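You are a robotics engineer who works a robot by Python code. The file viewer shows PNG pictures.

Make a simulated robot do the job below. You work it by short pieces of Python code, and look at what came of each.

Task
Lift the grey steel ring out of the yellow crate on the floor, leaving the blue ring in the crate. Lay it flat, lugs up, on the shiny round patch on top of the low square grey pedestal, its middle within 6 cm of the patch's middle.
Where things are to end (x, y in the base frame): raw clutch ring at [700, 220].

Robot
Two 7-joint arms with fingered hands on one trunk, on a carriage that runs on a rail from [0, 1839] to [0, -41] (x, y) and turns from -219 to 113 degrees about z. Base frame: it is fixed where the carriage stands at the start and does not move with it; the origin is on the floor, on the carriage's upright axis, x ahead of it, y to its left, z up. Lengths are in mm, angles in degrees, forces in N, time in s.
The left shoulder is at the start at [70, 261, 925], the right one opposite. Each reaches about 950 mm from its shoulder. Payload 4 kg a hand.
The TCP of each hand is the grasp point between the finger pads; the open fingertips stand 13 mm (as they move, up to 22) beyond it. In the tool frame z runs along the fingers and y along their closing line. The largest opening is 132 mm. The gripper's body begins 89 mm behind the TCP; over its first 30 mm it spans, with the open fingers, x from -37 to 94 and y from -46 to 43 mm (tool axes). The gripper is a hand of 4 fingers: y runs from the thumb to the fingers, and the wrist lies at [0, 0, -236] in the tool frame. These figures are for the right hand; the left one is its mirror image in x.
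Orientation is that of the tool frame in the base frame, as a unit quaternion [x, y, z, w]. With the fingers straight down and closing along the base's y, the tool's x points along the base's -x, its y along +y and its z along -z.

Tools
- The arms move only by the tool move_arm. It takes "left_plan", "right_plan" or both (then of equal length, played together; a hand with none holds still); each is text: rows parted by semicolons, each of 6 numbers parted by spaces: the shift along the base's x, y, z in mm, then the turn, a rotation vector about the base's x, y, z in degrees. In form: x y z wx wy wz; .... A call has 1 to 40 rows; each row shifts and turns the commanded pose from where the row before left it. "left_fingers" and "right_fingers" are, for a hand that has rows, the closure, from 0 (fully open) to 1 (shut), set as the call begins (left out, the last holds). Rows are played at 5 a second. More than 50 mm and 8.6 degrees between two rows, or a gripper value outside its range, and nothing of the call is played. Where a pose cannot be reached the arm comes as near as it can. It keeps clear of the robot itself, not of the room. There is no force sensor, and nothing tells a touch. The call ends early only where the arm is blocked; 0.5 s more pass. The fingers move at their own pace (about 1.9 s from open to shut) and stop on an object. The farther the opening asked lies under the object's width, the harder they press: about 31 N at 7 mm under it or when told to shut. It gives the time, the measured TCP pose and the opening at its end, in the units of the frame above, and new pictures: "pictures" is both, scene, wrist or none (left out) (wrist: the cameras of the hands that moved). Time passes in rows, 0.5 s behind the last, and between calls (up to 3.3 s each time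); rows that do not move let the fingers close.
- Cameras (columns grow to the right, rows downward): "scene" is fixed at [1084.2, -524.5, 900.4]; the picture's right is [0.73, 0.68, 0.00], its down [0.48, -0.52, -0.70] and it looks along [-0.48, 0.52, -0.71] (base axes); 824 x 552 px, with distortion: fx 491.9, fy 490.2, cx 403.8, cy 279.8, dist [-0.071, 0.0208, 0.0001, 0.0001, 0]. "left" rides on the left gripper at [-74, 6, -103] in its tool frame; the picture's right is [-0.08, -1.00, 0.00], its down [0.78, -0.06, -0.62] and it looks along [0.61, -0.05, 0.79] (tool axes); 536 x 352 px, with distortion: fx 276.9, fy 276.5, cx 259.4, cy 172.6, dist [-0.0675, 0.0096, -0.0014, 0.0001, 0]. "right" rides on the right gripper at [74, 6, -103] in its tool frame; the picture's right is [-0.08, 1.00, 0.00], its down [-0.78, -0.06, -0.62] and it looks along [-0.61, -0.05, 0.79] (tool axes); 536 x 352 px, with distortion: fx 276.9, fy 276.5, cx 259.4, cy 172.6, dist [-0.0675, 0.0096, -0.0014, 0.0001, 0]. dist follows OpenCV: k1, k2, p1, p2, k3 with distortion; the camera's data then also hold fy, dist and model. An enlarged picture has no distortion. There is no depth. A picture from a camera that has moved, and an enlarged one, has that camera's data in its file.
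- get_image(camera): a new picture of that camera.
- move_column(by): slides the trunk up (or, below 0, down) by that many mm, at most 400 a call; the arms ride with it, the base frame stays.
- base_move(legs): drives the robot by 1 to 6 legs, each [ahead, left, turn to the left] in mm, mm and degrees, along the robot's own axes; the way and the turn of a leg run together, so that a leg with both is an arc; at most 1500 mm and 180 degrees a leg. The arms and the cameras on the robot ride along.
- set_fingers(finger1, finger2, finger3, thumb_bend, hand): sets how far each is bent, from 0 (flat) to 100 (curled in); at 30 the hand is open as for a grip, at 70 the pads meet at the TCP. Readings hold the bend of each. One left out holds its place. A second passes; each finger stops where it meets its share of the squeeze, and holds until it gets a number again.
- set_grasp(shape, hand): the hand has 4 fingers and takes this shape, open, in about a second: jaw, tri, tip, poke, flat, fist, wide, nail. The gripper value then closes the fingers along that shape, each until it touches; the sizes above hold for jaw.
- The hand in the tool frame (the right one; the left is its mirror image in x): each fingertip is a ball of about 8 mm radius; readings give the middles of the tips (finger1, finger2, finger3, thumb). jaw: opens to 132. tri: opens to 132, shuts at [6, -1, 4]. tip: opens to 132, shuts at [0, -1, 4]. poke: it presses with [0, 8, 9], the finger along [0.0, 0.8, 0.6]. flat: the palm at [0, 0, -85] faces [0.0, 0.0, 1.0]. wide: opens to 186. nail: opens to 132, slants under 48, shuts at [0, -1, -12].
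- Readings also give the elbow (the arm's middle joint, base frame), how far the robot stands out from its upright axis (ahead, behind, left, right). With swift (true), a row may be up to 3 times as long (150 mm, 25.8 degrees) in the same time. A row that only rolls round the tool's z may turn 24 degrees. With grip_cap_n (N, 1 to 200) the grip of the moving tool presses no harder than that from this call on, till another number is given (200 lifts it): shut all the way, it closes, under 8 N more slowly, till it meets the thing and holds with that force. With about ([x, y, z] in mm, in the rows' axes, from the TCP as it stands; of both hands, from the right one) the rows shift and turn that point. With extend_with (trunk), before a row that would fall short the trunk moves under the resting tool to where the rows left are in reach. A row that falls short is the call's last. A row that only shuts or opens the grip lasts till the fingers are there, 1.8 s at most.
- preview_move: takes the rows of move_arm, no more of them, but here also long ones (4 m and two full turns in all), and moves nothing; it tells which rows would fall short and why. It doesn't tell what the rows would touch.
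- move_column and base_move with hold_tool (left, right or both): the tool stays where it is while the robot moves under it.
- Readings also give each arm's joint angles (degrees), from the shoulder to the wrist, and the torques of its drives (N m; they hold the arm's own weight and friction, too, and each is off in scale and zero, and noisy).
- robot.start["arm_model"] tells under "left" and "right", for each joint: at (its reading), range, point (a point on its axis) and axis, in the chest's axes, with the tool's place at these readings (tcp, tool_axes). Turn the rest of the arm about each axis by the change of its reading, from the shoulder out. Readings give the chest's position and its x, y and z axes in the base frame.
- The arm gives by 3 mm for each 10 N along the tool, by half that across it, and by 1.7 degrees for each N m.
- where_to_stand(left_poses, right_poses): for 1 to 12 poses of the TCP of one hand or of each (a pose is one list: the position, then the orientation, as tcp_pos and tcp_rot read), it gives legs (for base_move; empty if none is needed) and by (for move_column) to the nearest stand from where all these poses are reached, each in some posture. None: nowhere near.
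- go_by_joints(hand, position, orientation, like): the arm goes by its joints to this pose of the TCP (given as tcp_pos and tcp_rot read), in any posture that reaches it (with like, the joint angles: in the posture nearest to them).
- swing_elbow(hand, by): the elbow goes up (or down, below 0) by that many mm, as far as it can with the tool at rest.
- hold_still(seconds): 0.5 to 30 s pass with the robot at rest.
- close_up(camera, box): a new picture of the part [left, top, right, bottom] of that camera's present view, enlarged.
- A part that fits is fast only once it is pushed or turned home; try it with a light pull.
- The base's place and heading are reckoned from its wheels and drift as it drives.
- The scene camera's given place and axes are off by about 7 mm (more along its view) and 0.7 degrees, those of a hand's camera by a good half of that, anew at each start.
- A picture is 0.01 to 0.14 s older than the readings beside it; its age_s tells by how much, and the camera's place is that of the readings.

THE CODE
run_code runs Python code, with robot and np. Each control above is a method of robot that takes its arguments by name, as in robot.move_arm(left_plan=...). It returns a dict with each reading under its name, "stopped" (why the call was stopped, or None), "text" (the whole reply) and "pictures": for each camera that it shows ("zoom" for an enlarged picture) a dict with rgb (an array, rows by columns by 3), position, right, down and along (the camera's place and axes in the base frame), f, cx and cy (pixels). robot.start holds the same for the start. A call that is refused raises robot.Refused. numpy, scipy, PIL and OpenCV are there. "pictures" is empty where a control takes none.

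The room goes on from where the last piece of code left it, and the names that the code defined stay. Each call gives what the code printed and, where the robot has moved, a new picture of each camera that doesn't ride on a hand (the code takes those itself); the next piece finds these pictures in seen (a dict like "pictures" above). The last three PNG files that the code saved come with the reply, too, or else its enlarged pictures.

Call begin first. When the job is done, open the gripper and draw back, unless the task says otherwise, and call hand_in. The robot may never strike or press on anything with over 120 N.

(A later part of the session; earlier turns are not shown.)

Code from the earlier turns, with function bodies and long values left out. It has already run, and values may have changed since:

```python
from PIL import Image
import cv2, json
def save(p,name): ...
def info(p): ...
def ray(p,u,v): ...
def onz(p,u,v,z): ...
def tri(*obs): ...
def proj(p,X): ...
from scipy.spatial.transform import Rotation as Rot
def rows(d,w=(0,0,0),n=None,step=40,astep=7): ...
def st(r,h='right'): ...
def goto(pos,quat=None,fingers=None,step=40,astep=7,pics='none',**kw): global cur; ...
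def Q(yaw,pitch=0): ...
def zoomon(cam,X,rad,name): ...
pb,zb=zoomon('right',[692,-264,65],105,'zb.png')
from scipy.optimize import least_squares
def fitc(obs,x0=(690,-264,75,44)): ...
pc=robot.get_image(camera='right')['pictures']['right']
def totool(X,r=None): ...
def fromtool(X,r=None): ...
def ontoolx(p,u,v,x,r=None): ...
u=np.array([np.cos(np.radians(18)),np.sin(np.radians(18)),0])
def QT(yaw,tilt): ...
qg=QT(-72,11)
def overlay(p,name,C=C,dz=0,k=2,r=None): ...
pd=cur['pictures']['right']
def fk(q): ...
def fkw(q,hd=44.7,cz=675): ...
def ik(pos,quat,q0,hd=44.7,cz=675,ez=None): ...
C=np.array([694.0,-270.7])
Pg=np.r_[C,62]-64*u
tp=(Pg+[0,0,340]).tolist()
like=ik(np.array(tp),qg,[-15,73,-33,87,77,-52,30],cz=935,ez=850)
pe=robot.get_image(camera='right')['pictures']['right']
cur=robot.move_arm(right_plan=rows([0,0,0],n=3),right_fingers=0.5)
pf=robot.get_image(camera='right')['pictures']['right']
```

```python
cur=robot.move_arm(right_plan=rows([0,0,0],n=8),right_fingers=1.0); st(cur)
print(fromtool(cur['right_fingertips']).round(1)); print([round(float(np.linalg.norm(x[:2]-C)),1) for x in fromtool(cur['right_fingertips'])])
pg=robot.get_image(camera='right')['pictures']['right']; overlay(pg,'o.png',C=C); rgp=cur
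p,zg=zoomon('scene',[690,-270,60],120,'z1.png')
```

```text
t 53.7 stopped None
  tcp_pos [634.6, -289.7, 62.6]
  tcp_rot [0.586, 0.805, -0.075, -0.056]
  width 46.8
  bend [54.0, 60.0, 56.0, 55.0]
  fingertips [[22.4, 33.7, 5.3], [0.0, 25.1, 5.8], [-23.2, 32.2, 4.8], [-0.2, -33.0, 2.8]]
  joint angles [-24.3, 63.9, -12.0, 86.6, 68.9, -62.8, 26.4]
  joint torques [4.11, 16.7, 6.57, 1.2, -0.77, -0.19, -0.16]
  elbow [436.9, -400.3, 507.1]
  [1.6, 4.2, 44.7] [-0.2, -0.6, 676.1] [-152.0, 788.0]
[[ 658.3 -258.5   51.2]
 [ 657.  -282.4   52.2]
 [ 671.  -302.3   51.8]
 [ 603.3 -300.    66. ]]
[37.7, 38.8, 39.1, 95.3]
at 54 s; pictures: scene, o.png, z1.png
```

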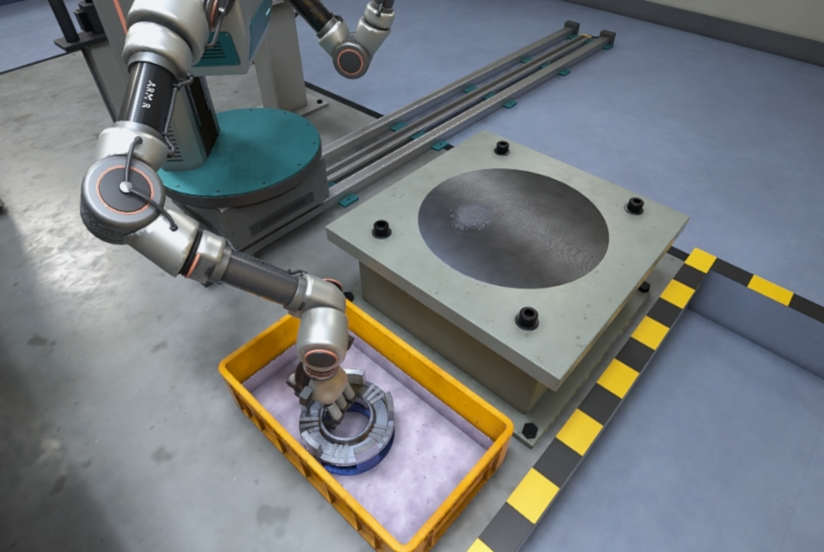

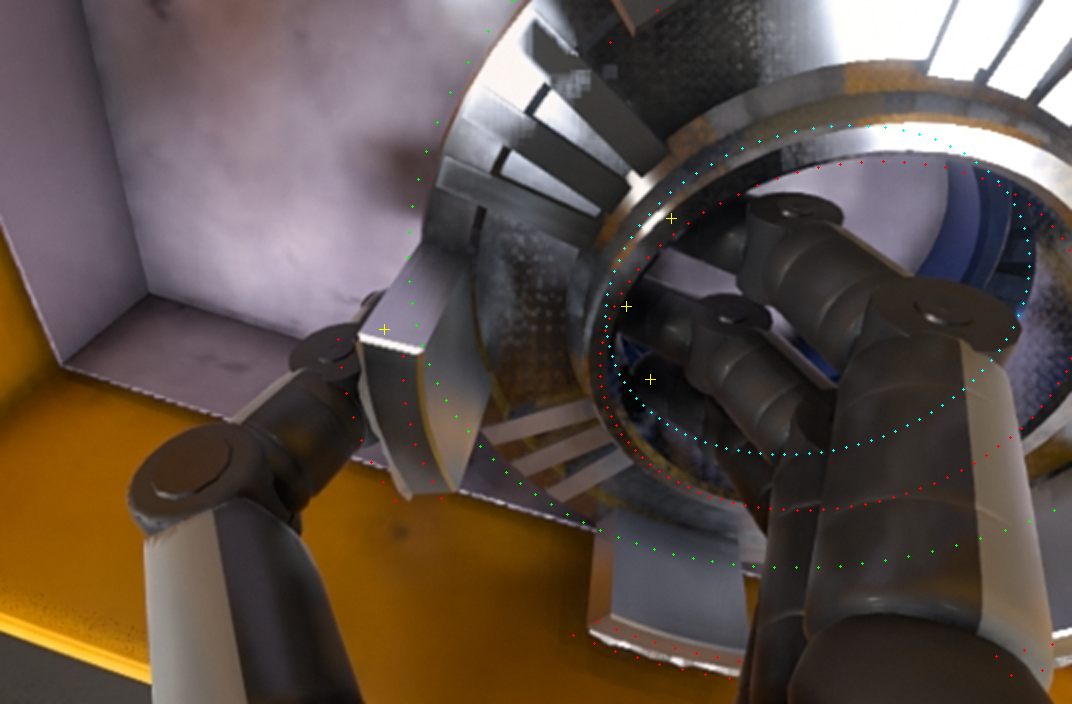

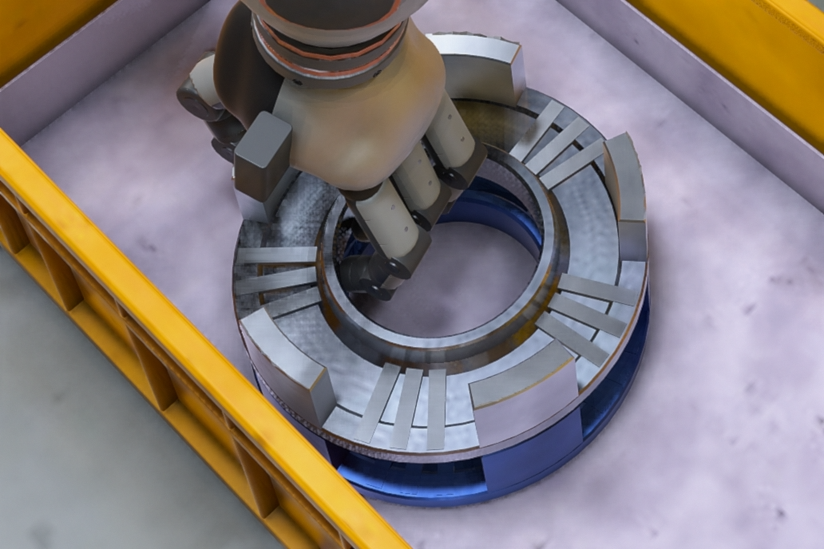

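```python
cur=robot.move_arm(right_plan=rows([0,0,18],n=9)); st(cur)
ph=robot.get_image(camera='right')['pictures']['right']; Image.fromarray(cv2.resize(ph['rgb'],None,fx=2,fy=2,interpolation=cv2.INTER_CUBIC)).save('r.png')
p,zh=zoomon('scene',[690,-270,60],120,'z1.png')
```

```text
t 55.9 stopped None
  tcp_pos [634.1, -289.4, 77.2]
  tcp_rot [0.586, 0.804, -0.079, -0.059]
  width 45.1
  bend [54.0, 59.0, 55.0, 56.0]
  fingertips [[22.9, 35.5, 5.5], [-0.5, 26.0, 5.6], [-23.2, 32.2, 4.8], [-0.5, -30.9, 3.3]]
  joint angles [-26.9, 66.1, -10.0, 89.2, 70.6, -63.4, 27.5]
  joint torques [5.0, 19.66, 9.71, 2.36, -0.99, -0.4, -0.09]
  elbow [441.6, -407.1, 522.4]
  [1.6, 4.2, 44.7] [0.3, -0.6, 674.8] [-152.0, 788.0]
at 56 s; pictures: scene, r.png, z1.png
```

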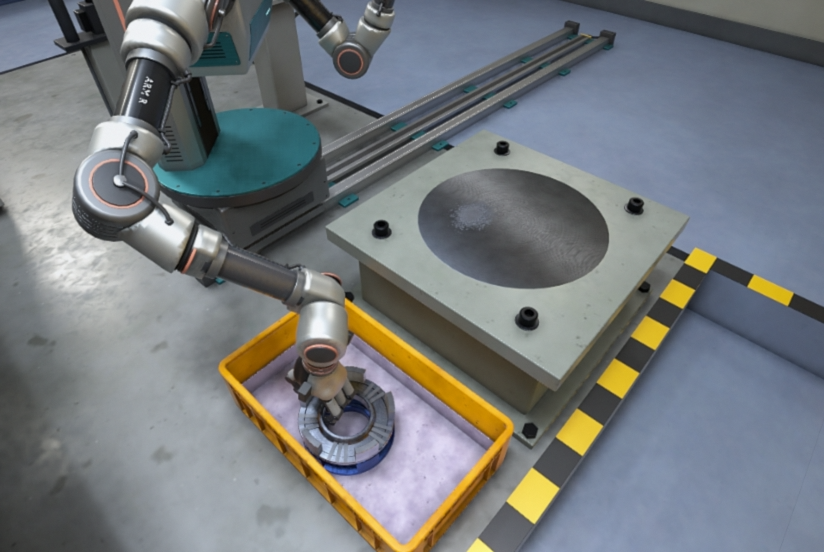

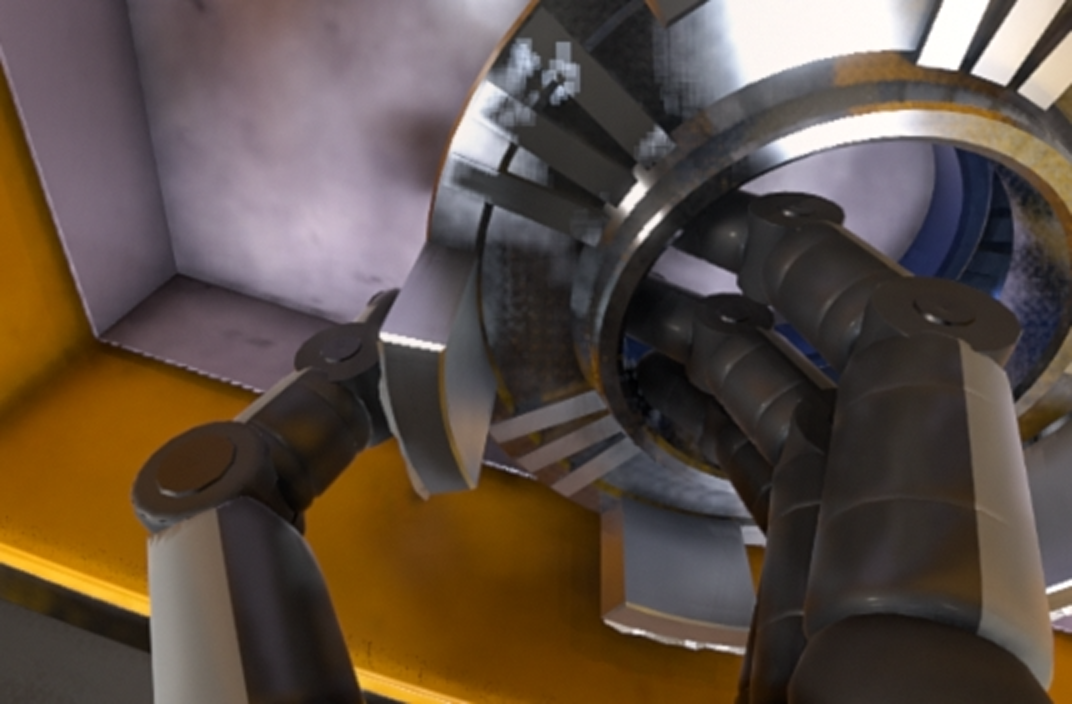

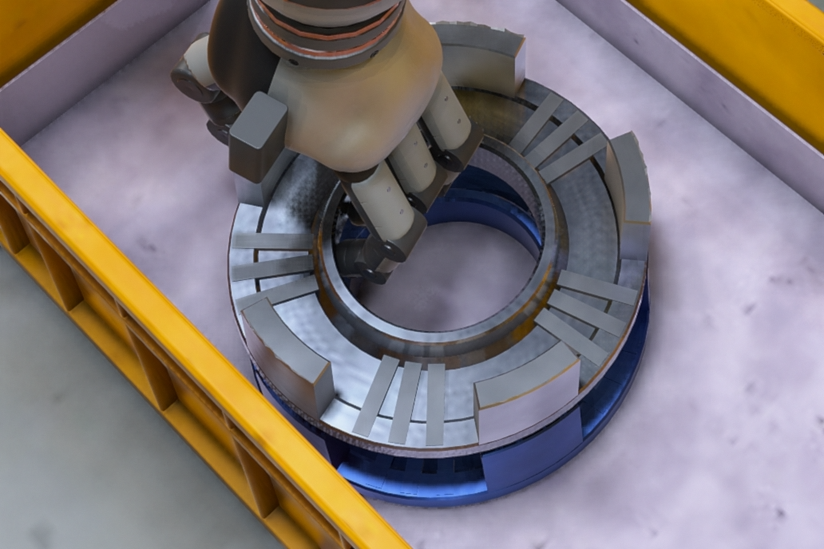

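```python
pre=[((360,336),98),((421,352),98),((405,498),98),((456,492),98),((588,630),98),((610,615),98),((422,240),63),((926,78),65),((976,80),65),((482,432),65),((553,500),65),((628,30),63)]
post=[(381,336),(443,349),(423,497),(475,487),(603,620),(624,604),(427,243),(918,66),(972,72),(492,430),(562,497),(662,25)]
Xr=np.array([onz(pg,(a+.5)/2-.5,(b+.5)/2-.5,z) for (a,b),z in pre]); C3=np.r_[C,56]
def ringpose(p,pts,idx=None,x0=np.zeros(6)):
    idx=list(range(len(pts))) if idx is None else idx
    def f(x): return (proj(p,Rot.from_rotvec(x[3:],degrees=True).apply(Xr[idx]-C3)+C3+x[:3])-((np.array(pts)+.5)/2-.5)).ravel()
    s=least_squares(f,x0,loss='soft_l1');R=Rot.from_rotvec(s.x[3:],degrees=True)
    tips=R.inv().apply(fromtool(cur['right_fingertips'])-C3-s.x[:3])
    print('shift',s.x[:3].round(1),'rot',s.x[3:].round(1),'res',np.abs(s.fun).reshape(-1,2).max(1).round(1))
    print('tips r',np.linalg.norm(tips[:,:2],axis=1).round(1),'h over ring bottom',tips[:,2].round(1))
    print('far edge',(R.apply(88*u)+C3+s.x[:3]).round(1),'near edge',(R.apply(-88*u)+C3+s.x[:3]).round(1));return s.x
ringpose(ph,post[:11])
```

```text
shift [ 0.2 -1.2  8.2] rot [-0.9  3.1  0.5] res [0.1 0.4 0.2 0.6 0.4 1.  1.8 1.9 2.4 0.5 1.1]
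tips r [37.9 38.3 38.5 94.3] h over ring bottom [-0.9  0.3  0.2 10.6]
far edge [ 777.5 -244.    59.2] near edge [ 610.9 -299.8   69.1]
at 56 s; pictures: none, as the robot has not moved
```

```python
spre=[(627,131),(645,220),(471,384),(553,337),(576,360),(474,411),(241,319),(262,306),(326,367),(308,391),(521,43),(511,63)]
spost=[(631,131),(649,221),(476,383),(559,341),(580,360),(478,409),(243,306),(266,297),(331,362),(314,383),(525,36),(515,57)]
Xs=np.array([onz(zg,*q,99) for q in spre])
def ringpose2(p,pts,idx,z,sp,sidx,x0=np.zeros(6)):
    def f(x):
        R=Rot.from_rotvec(x[3:],degrees=True);o=[]
        if len(idx):o.append((proj(p,R.apply(Xr[idx]-C3)+C3+x[:3])-((np.array(pts)+.5)/2-.5)).ravel())
        if len(sidx):o.append((proj(z,R.apply(Xs[sidx]-C3)+C3+x[:3])-np.array(sp)).ravel())
        return np.concatenate(o)
    s=least_squares(f,x0,loss='soft_l1');R=Rot.from_rotvec(s.x[3:],degrees=True)
    tips=R.inv().apply(fromtool(cur['right_fingertips'])-C3-s.x[:3])
    print('shift',s.x[:3].round(1),'rot',s.x[3:].round(1),'res',np.abs(s.fun).reshape(-1,2).max(1).round(1))
    print('tips r',np.linalg.norm(tips[:,:2],axis=1).round(1),'h over ring bottom',tips[:,2].round(1))
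    print('far edge',(R.apply(88*u)+C3+s.x[:3]).round(1),'near edge',(R.apply(-88*u)+C3+s.x[:3]).round(1));return s.x
ringpose2(ph,post[:11],list(range(11)),zh,spost,list(range(12)))
def side(a,b,box,name,k=3):
    Image.fromarray(np.hstack([cv2.resize(x['rgb'][box[1]:box[3],box[0]:box[2]],None,fx=k,fy=k,interpolation=cv2.INTER_CUBIC) for x in (a,b)])).save(name)
side(zg,zh,[440,200,680,520],'a.png',k=2.5)
```

```text
shift [-0.1 -0.9  7.9] rot [-1.6  3.9  0.2] res [1.3 1.1 0.7 1.1 1.3 1.5 2.3 1.7 2.6 1.5 0.9 1.1 0.9 0.2 3.6 1.4 1.4 3.7
 2.3 1.7 2.8 0.5 0.6]
tips r [37.6 38.1 38.6 94.3] h over ring bottom [-1.  -0.1 -0.3  9.2]
far edge [ 777.3 -244.2   57.5] near edge [ 610.5 -298.9   70.4]
at 56 s; pictures: a.png
```

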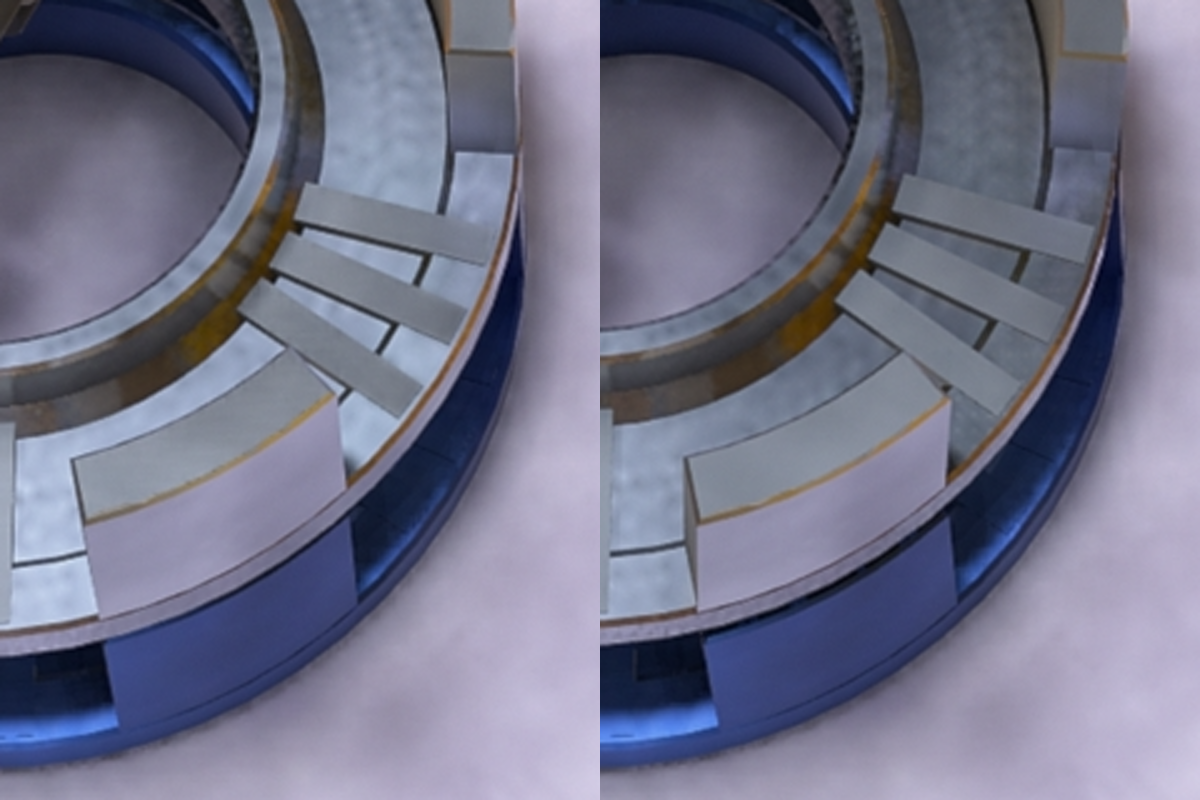

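```python
cur=robot.move_arm(right_plan=rows([0,0,6],n=4)); st(cur)
pi_=robot.get_image(camera='right')['pictures']['right']; Image.fromarray(cv2.resize(pi_['rgb'],None,fx=2,fy=2,interpolation=cv2.INTER_CUBIC)).save('r.png')
p,zi=zoomon('scene',[690,-270,60],120,'z1.png')
side(zh,zi,[440,200,680,520],'a.png',k=2.5)
```

```text
t 57.7 stopped None
  tcp_pos [634.5, -290.3, 87.9]
  tcp_rot [0.585, 0.805, -0.08, -0.057]
  width 44.7
  bend [54.0, 59.0, 55.0, 56.0]
  fingertips [[22.7, 35.6, 5.3], [-0.5, 26.0, 5.6], [-23.2, 32.2, 4.8], [-0.5, -30.9, 3.3]]
  joint angles [-29.4, 67.6, -8.3, 91.2, 71.2, -63.1, 28.7]
  joint torques [6.6, 19.1, 10.19, 1.75, -1.25, -0.05, -0.14]
  elbow [443.5, -410.6, 533.1]
  [1.6, 4.2, 44.7] [0.3, -0.6, 674.8] [-152.0, 788.0]
at 58 s; pictures: scene, r.png, z1.png, a.png
```

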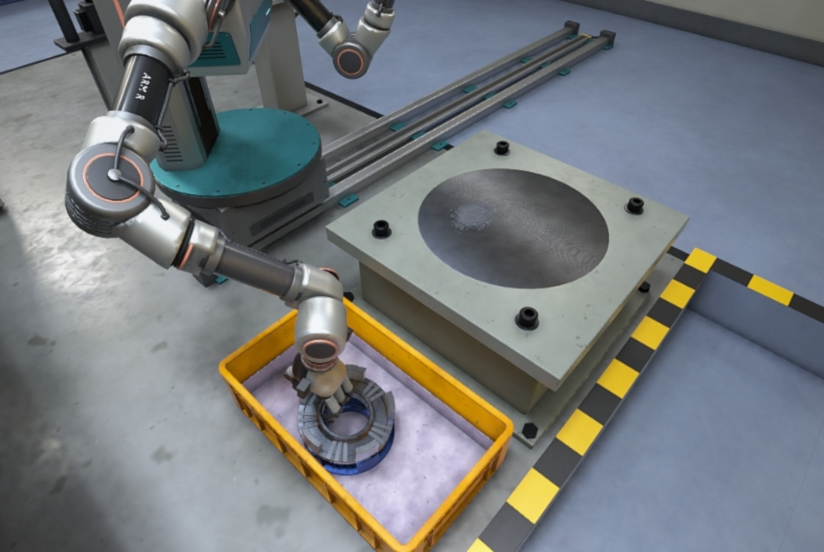

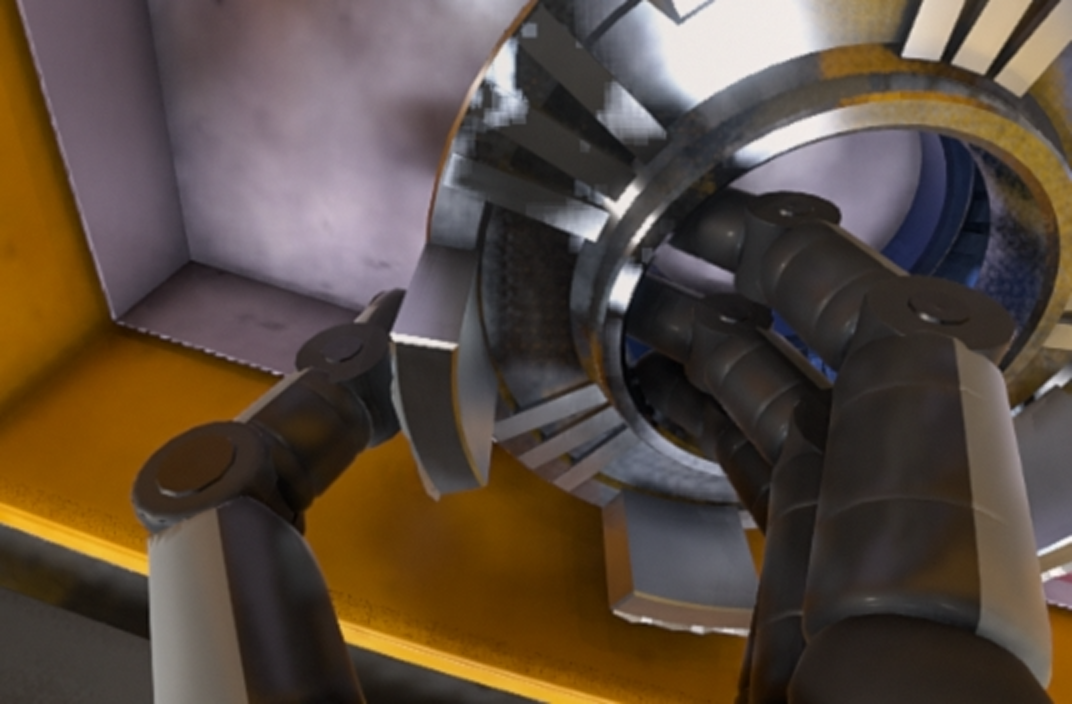

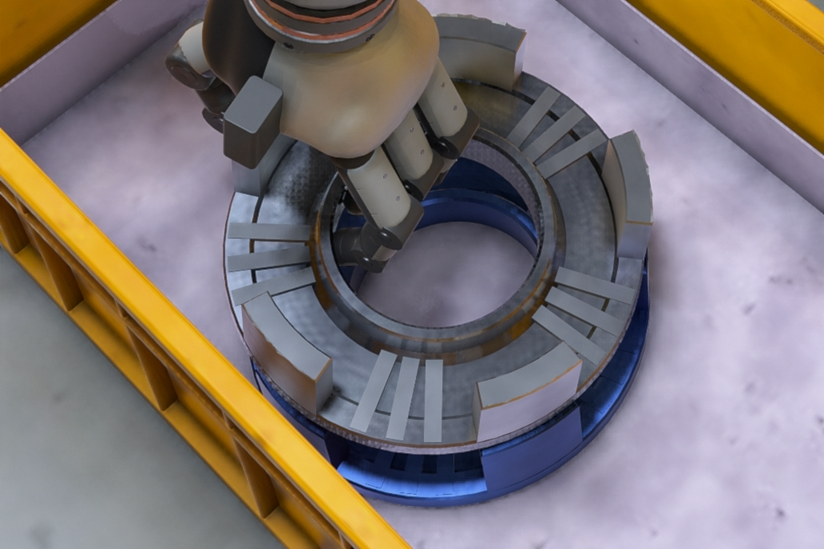

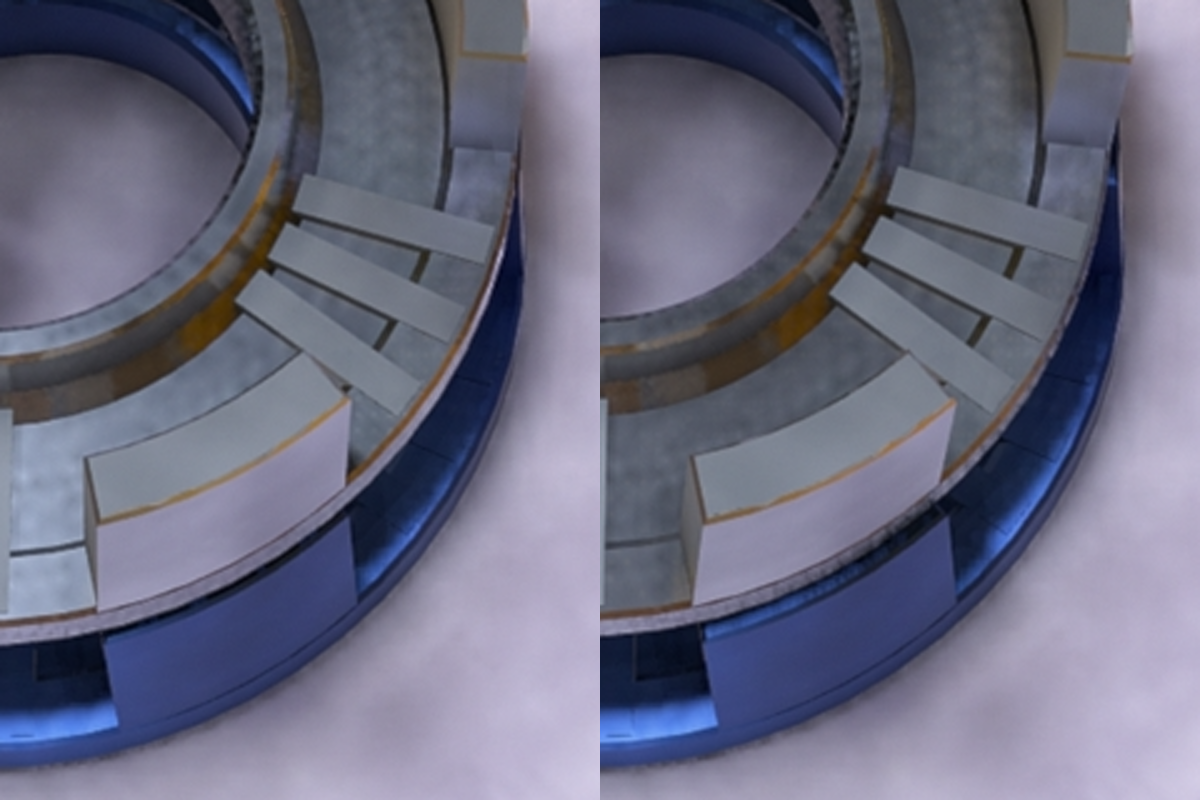

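```python
post2=[(392,335),(457,345),(434,499),(487,484),(612,610),(634,594),(428,243),(903,56),(954,64),(496,425),(569,490)]
spost2=[(634,129),(652,222),(477,383),(563,341),(582,360),(482,409),(244,302),(268,292),(333,357),(315,379),(526,31),(516,53)]
ringpose2(pi_,post2,list(range(11)),zi,spost2,list(range(12)))
cur=robot.move_arm(right_plan=rows([0,0,-24],n=12)); st(cur)
pj=robot.get_image(camera='right')['pictures']['right']; overlay(pj,'o.png',C=C)
p,zj=zoomon('scene',[690,-270,60],120,'z1.png')
```

```text
shift [ 0.  -1.6 13.6] rot [-2.6  6.7  0.4] res [1.2 0.6 1.2 0.8 1.7 0.7 2.3 1.6 3.3 2.7 3.5 0.3 0.7 2.7 3.3 3.1 1.5 2.4
 2.6 1.4 3.5 0.4 1.4]
tips r [37.5 38.5 39.  95. ] h over ring bottom [2.7 3.  3.2 9.4]
far edge [ 776.9 -244.7   58.6] near edge [ 611.2 -299.8   80.6]
t 60.4 stopped None
  tcp_pos [636.7, -290.0, 65.5]
  tcp_rot [0.586, 0.806, -0.064, -0.048]
  width 44.9
  bend [56.0, 61.0, 57.0, 56.0]
  fingertips [[23.0, 32.0, 3.8], [-0.3, 23.5, 3.9], [-23.2, 30.2, 4.6], [0.1, -34.0, 4.4]]
  joint angles [-26.6, 64.6, -10.7, 88.2, 68.2, -61.1, 27.6]
  joint torques [4.69, 18.14, 8.71, 2.37, -0.87, -0.28, 0.01]
  elbow [436.2, -405.1, 514.9]
  [1.6, 4.2, 44.7] [-0.2, -0.5, 674.8] [-152.0, 788.0]
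at 60 s; pictures: scene, o.png, z1.png
```

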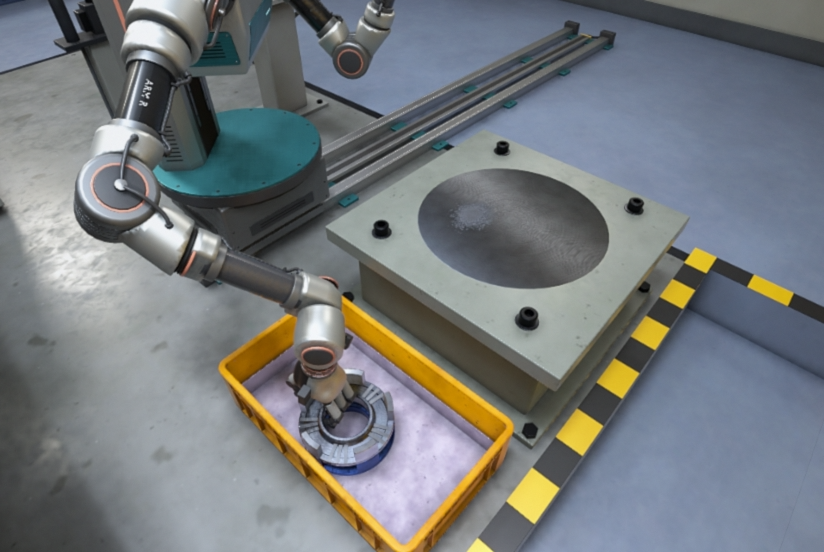

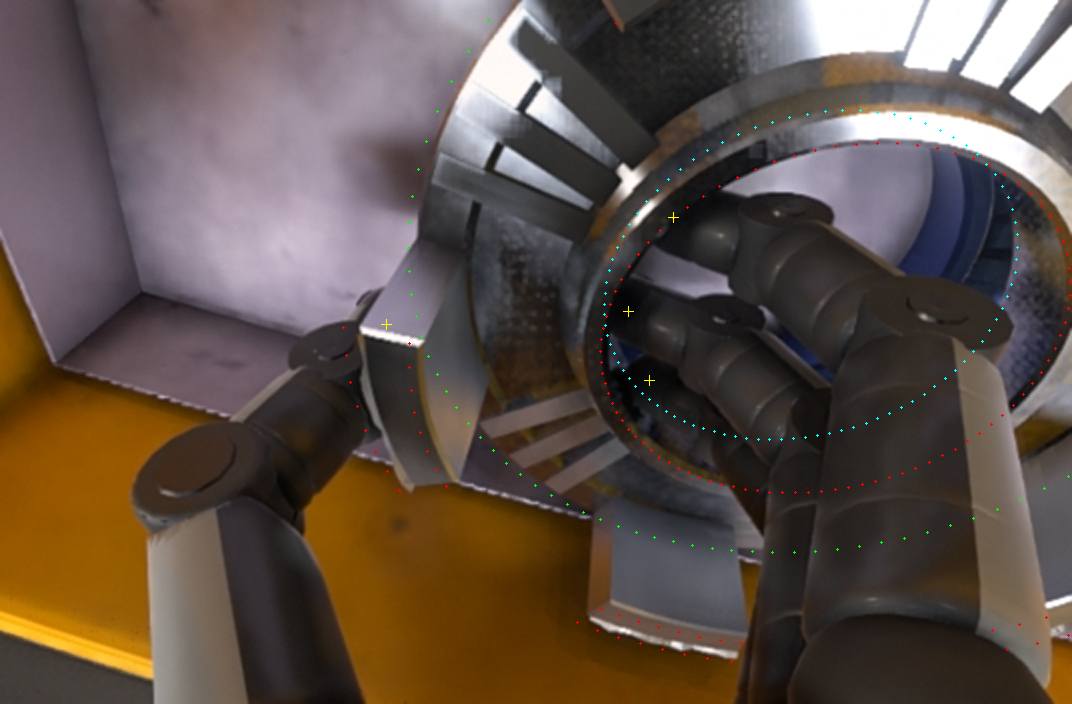

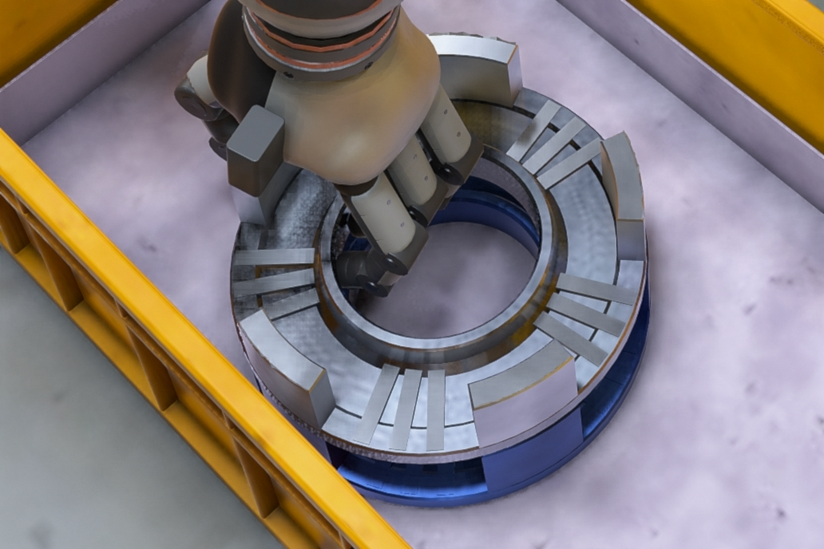

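```python
cur=robot.move_arm(right_plan=rows([0,0,0],n=4),right_fingers=0.42); st(cur)
h2=lambda p,a,b:(p,(a+.5)/2-.5,(b+.5)/2-.5)
print('floor corner',tri(h2(pd,258,211),h2(pe,205,249),h2(pf,148,291),h2(pc,146,194)))
print('lugE top outer near',tri(h2(pd,479,168),h2(pe,431,243),h2(pf,360,336)), 'inner',tri(h2(pd,515,176),h2(pe,480,253),h2(pf,421,352)))
print('lugE base',tri(h2(pd,503,134),h2(pe,471,181),h2(pf,422,240)))
# heights down the outer face of the front lug seen from the scene camera (left edge), scene view
o=onz(zg,474,411,99)
def vert(p,o,uv):
    zz=np.arange(-10,110,.2);q=proj(p,np.c_[np.full(len(zz),o[0]),np.full(len(zz),o[1]),zz]);d=np.linalg.norm(q-uv,axis=1);return zz[d.argmin()].round(1),d.min().round(1)
for nm,uv in [('flange top',(480,447)),('grey bottom',(482,457)),('blue flange top',(487,491)),('blue bottom',(489,500))]: print(nm,vert(zg,o,uv))
# lug E as seen in the earlier oblique wrist view
o=onz(zb,472,143,98);print(o)
for nm,uv in [('flange top',(476,84)),('grey bottom',(478,67)),('blue flange top',(479,25)),('blue bottom',(480,15))]: print(nm,vert(zb,o,uv))
pk=robot.get_image(camera='right')['pictures']['right']; overlay(pk,'o.png',C=C)
```

```text
t 63.0 stopped None
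  tcp_pos [634.6, -291.1, 63.2]
  tcp_rot [0.585, 0.805, -0.078, -0.054]
  width 77.2
  bend [47.0, 47.0, 47.0, 47.0]
  fingertips [[22.9, 46.6, 5.0], [-0.4, 45.5, 4.9], [-23.0, 46.5, 5.4], [1.1, -47.9, 3.9]]
  joint angles [-24.2, 64.0, -12.1, 86.6, 68.7, -63.1, 26.6]
  joint torques [3.19, 15.17, 6.32, 1.18, -0.62, -0.28, -0.04]
  elbow [438.2, -401.3, 510.3]
  [1.6, 4.2, 44.7] [-0.9, -0.3, 676.6] [-152.0, 788.0]
floor corner (array([ 481.7, -373.6,    8.4]), [1.0, 0.4, 0.3, 0.4])
lugE top outer near (array([ 607.6, -278.2,   93.8]), [0.2, 0.6, 0.4]) inner (array([ 618.6, -277.2,   93.9]), [0.2, 0.7, 0.7])
lugE base (array([ 606.2, -280.8,   54.2]), [0.7, 0.6, 0.0])
flange top (np.float64(66.8), np.float64(0.2))
grey bottom (np.float64(57.4), np.float64(0.6))
blue flange top (np.float64(25.0), np.float64(0.2))
blue bottom (np.float64(16.0), np.float64(0.8))
[ 605.87123816 -274.34151476   98.        ]
flange top (np.float64(63.8), np.float64(0.2))
grey bottom (np.float64(52.2), np.float64(1.2))
blue flange top (np.float64(19.6), np.float64(0.5))
blue bottom (np.float64(10.8), np.float64(0.1))
at 63 s; pictures: scene, o.png
```

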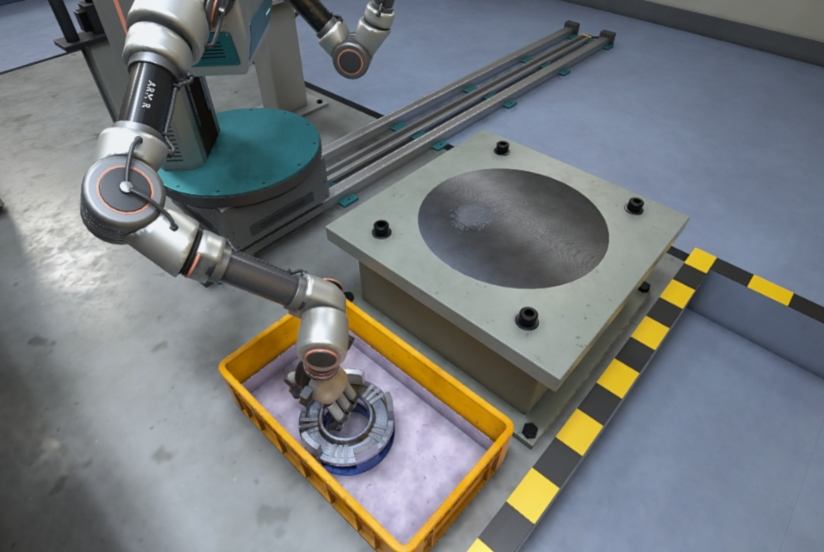

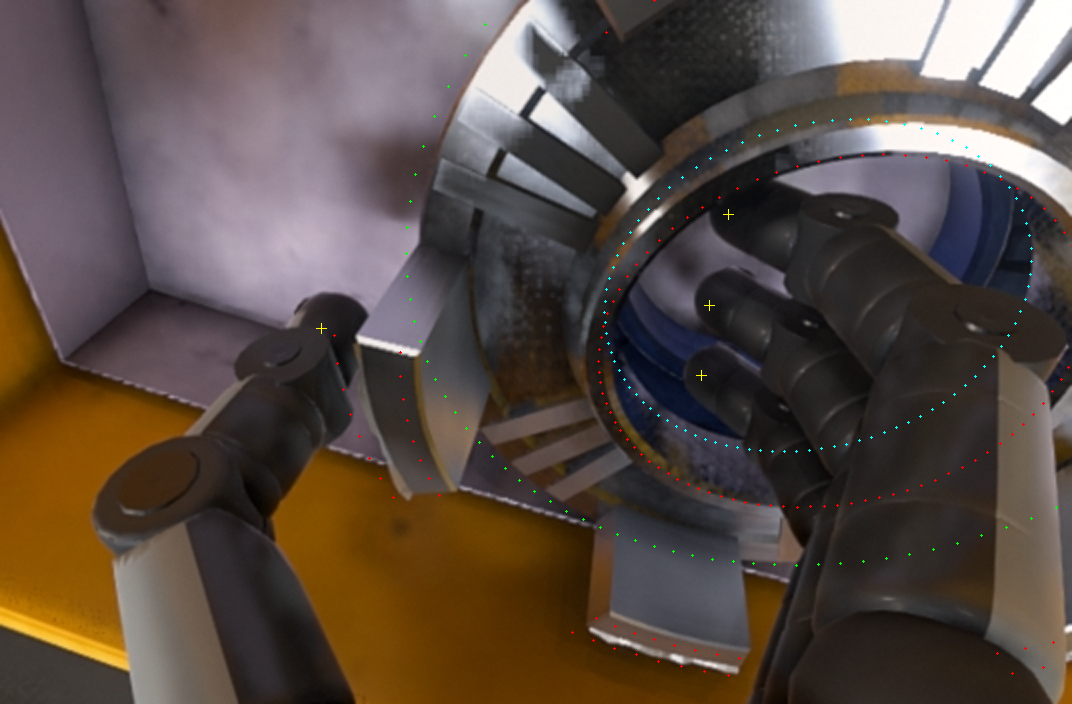

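```python
C=np.array([693.6,-271.3]); qg=QT(-72,15.5); Pg=np.r_[C,55.5]-66.5*u
goto(Pg,qg,fingers=0.38,step=2,astep=1.5); st(cur); print(fromtool(cur['right_fingertips']).round(1))
def tipsrep():
    T=fromtool(cur['right_fingertips']);print('z',T[:,2].round(1),'r',np.linalg.norm(T[:,:2]-C,axis=1).round(1))
tipsrep()
cur=robot.move_arm(right_plan=rows([0,0,0],n=8),right_fingers=1.0); st(cur); tipsrep()
pg2=robot.get_image(camera='right')['pictures']['right']; overlay(pg2,'o.png',C=C,dz=-4); rgp2=cur
p,zg2=zoomon('scene',[690,-270,60],120,'z1.png')
```

```text
t 64.3 stopped None
  tcp_pos [630.1, -289.6, 56.3]
  tcp_rot [0.583, 0.801, -0.107, -0.081]
  width 79.7
  bend [46.0, 45.0, 45.0, 47.0]
  fingertips [[23.0, 47.6, 4.5], [0.1, 49.0, 4.9], [-23.1, 49.3, 4.9], [0.2, -50.7, 3.7]]
  joint angles [-17.8, 62.1, -15.5, 81.7, 71.0, -68.6, 22.9]
  joint torques [4.49, 15.9, 5.9, 1.81, -0.51, -0.35, -0.08]
  elbow [445.2, -385.2, 493.4]
  [1.6, 4.2, 44.7] [-0.8, -0.3, 676.6] [-152.0, 788.0]
[[ 665.6 -253.9   39.4]
 [ 673.8 -275.3   38.5]
 [ 681.2 -297.3   38.3]
 [ 582.6 -304.8   66.2]]
z [39.4 38.5 38.3 66.2] r [ 33.   20.2  28.8 115.9]
t 68.1 stopped None
  tcp_pos [628.8, -290.7, 51.4]
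  tcp_rot [0.583, 0.8, -0.115, -0.087]
  width 36.4
  bend [58.0, 62.0, 60.0, 59.0]
  fingertips [[22.7, 28.5, 3.9], [0.2, 20.8, 3.1], [-23.2, 24.8, 3.8], [0.9, -24.9, 2.4]]
  joint angles [-16.3, 61.4, -16.4, 80.3, 71.2, -69.7, 22.2]
  joint torques [8.52, 22.0, 10.29, 2.77, -1.29, -0.18, -0.25]
  elbow [445.6, -383.5, 491.1]
  [1.6, 4.2, 44.7] [1.4, -1.3, 674.9] [-152.0, 788.0]
z [39.6 42.5 40.6 56.2] r [47.9 48.6 50.  92.2]
at 68 s; pictures: scene, o.png, z1.png
```

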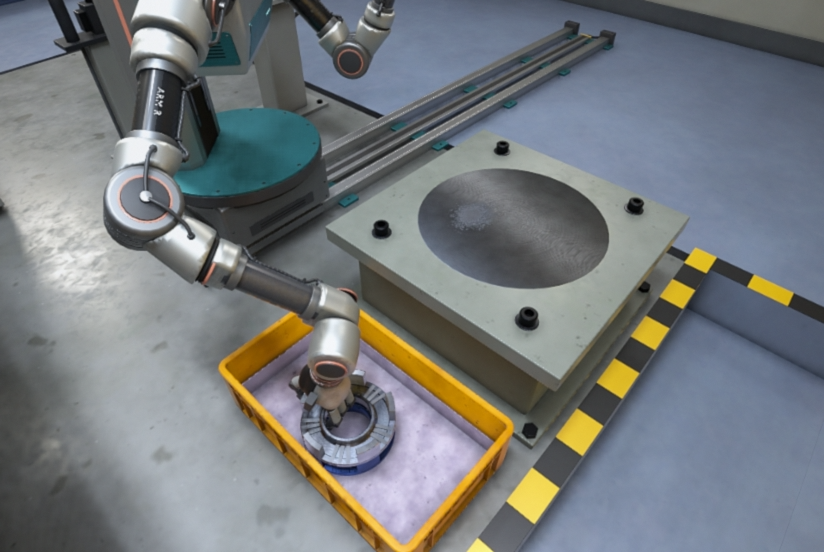

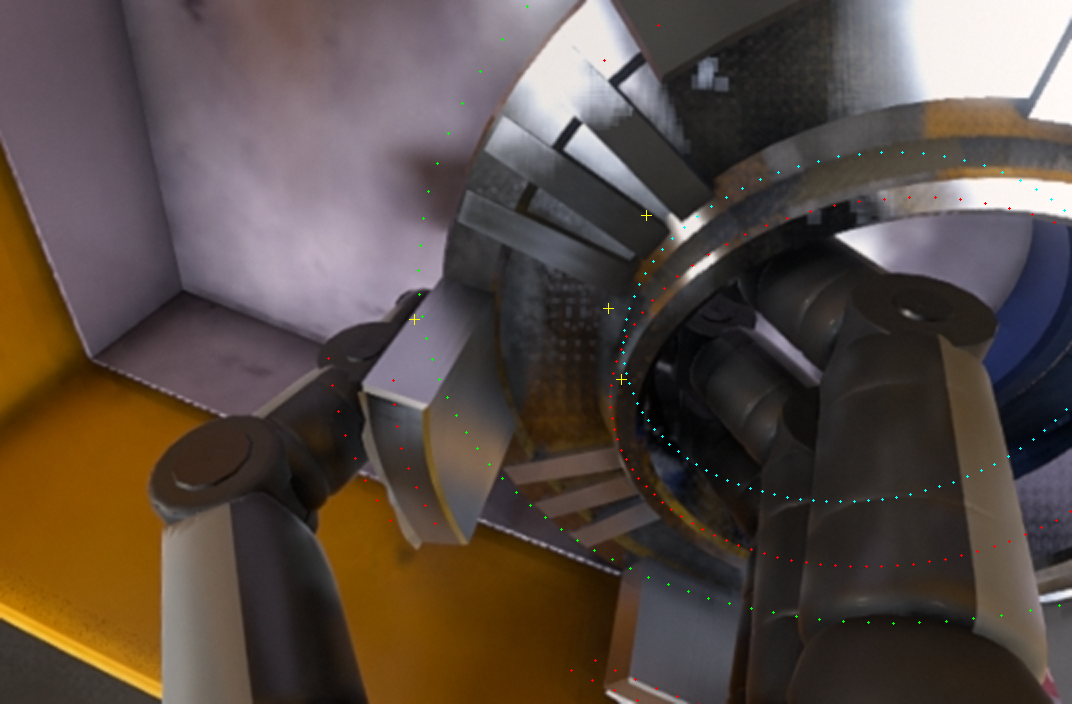

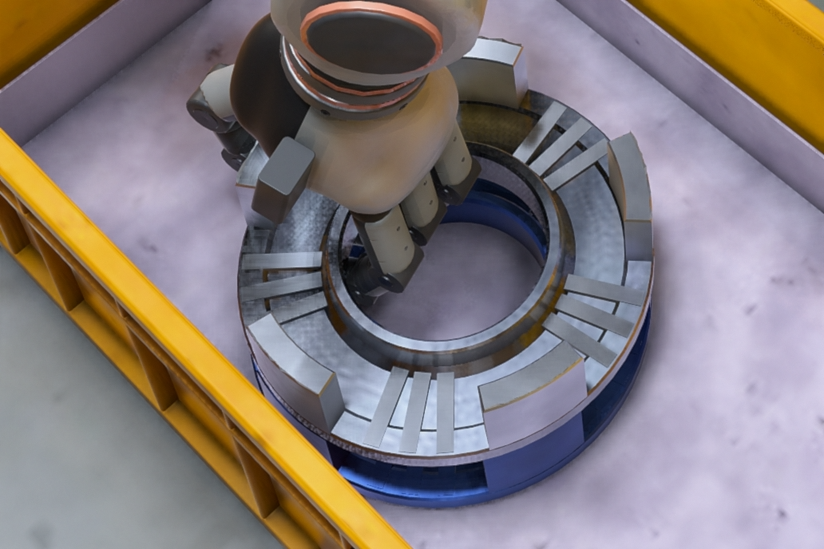

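```python
cur=robot.move_arm(right_plan=rows([0,0,12],n=8)); st(cur); tipsrep()
pl_=robot.get_image(camera='right')['pictures']['right']; Image.fromarray(cv2.resize(pl_['rgb'],None,fx=2,fy=2,interpolation=cv2.INTER_CUBIC)).save('r.png')
p,zl=zoomon('scene',[690,-270,60],120,'z1.png')
side(zg2,zl,[440,200,680,520],'a.png',k=2.5)
```

```text
t 70.3 stopped None
  tcp_pos [630.9, -290.8, 69.7]
  tcp_rot [0.582, 0.802, -0.107, -0.081]
  width 33.4
  bend [60.0, 66.0, 63.0, 61.0]
  fingertips [[22.6, 26.1, 2.6], [0.1, 16.3, 1.6], [-23.2, 22.2, 3.7], [-0.2, -19.8, 0.7]]
  joint angles [-20.6, 64.2, -13.7, 84.8, 72.0, -68.5, 24.5]
  joint torques [5.62, 20.01, 8.63, 2.77, -0.8, -1.18, -0.22]
  elbow [445.4, -394.4, 506.4]
  [1.6, 4.2, 44.7] [1.3, -1.2, 675.0] [-152.0, 788.0]
z [60.4 63.8 60.1 74.3] r [47.4 50.4 50.4 84.9]
at 70 s; pictures: scene, r.png, z1.png, a.png
```

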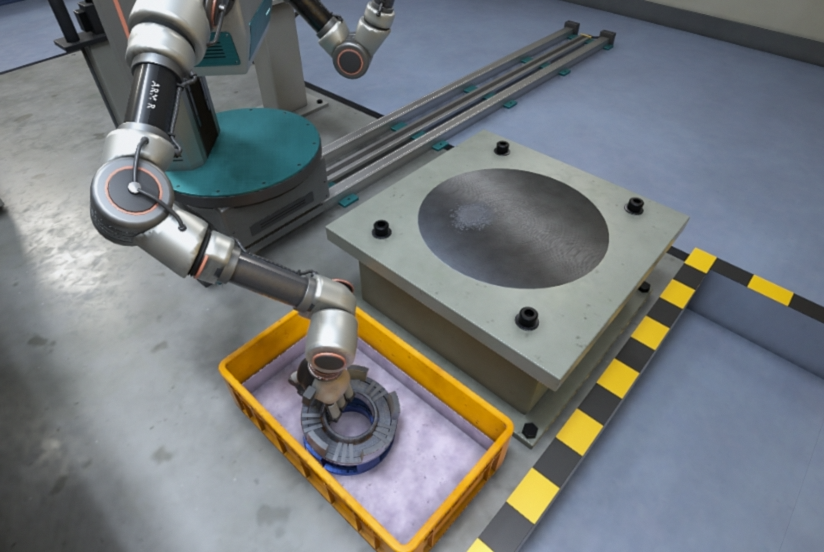

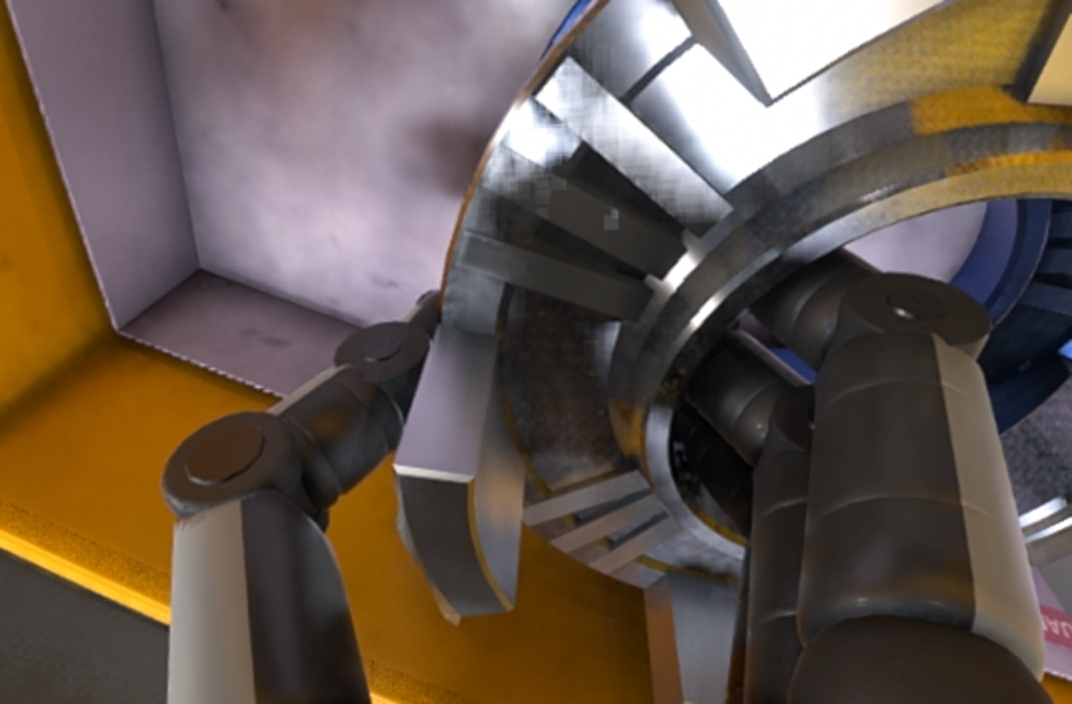

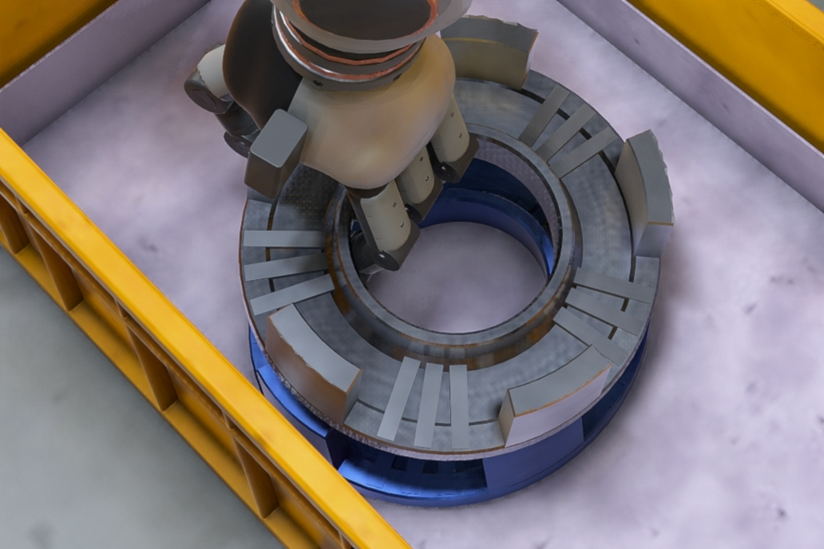

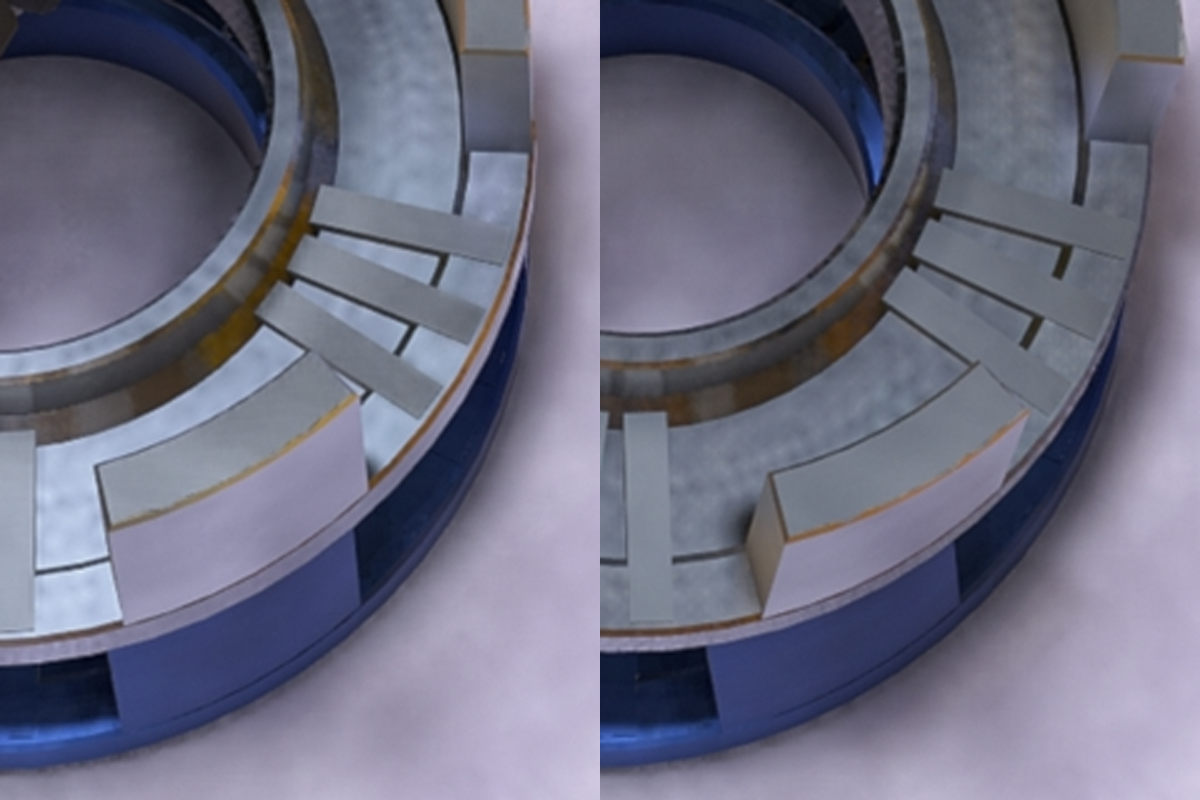

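```python
cur=robot.move_arm(right_plan=rows([0,0,-11],n=8)); st(cur); tipsrep()
for c in (0.78,0.73,0.69,0.65,0.6,0.4):
    cur=robot.move_arm(right_plan=rows([0,0,0],n=2),right_fingers=c); print(c,cur['right_tcp_pos'],cur['right_width'],cur['right_joint torques']); tipsrep()
pm=robot.get_image(camera='right')['pictures']['right']; overlay(pm,'o.png',C=C,dz=-4)
p,zm=zoomon('scene',[690,-270,60],120,'z1.png')
```

```text
t 72.2 stopped None
  tcp_pos [630.8, -289.8, 57.8]
  tcp_rot [0.583, 0.802, -0.1, -0.076]
  width 29.9
  bend [61.0, 67.0, 64.0, 62.0]
  fingertips [[22.8, 24.2, 2.8], [-0.3, 15.2, 3.3], [-23.0, 20.6, 2.9], [-0.4, -20.3, 2.0]]
  joint angles [-19.9, 62.8, -14.4, 83.5, 70.6, -67.1, 24.1]
  joint torques [5.46, 19.09, 7.59, 2.08, -0.77, -0.85, -0.25]
  elbow [441.1, -389.5, 500.4]
  [1.6, 4.2, 44.7] [1.0, -1.2, 674.9] [-152.0, 788.0]
z [49.2 50.8 49.7 60.9] r [49.3 51.6 50.9 85.6]
0.78 [629.0, -289.7, 57.2] 30.8 [5.97, 19.21, 8.18, 2.42, -0.56, -0.99, -0.18]
z [45.9 47.9 47.3 60.5] r [48.9 50.3 50.8 90.3]
0.73 [628.5, -291.7, 52.6] 37.7 [5.52, 20.21, 8.15, 2.7, -0.91, -0.69, -0.09]
z [39.  41.2 39.1 57.5] r [45.2 46.  48.5 95. ]
0.69 [630.3, -289.9, 55.0] 40.5 [3.83, 17.71, 7.09, 2.0, -0.69, -0.57, 0.0]
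z [39.8 41.7 41.1 58.5] r [41.9 41.5 42.6 94.8]
0.65 [630.0, -290.8, 55.7] 47.0 [3.88, 17.09, 6.33, 1.87, -0.5, -0.48, -0.06]
z [40.9 43.  42.  61.1] r [39.7 40.1 42.5 96.6]
0.6 [630.2, -290.9, 56.2] 54.0 [4.03, 15.47, 5.72, 1.37, -0.43, -0.57, -0.04]
z [41.4 42.3 41.6 63.1] r [ 39.5  34.3  40.7 102.1]
0.4 [630.0, -290.9, 56.2] 78.9 [3.93, 16.71, 6.27, 2.15, -0.53, -0.31, -0.15]
z [38.2 38.4 37.4 66.8] r [ 32.5  23.   32.7 114.6]
at 78 s; pictures: scene, o.png, z1.png
```

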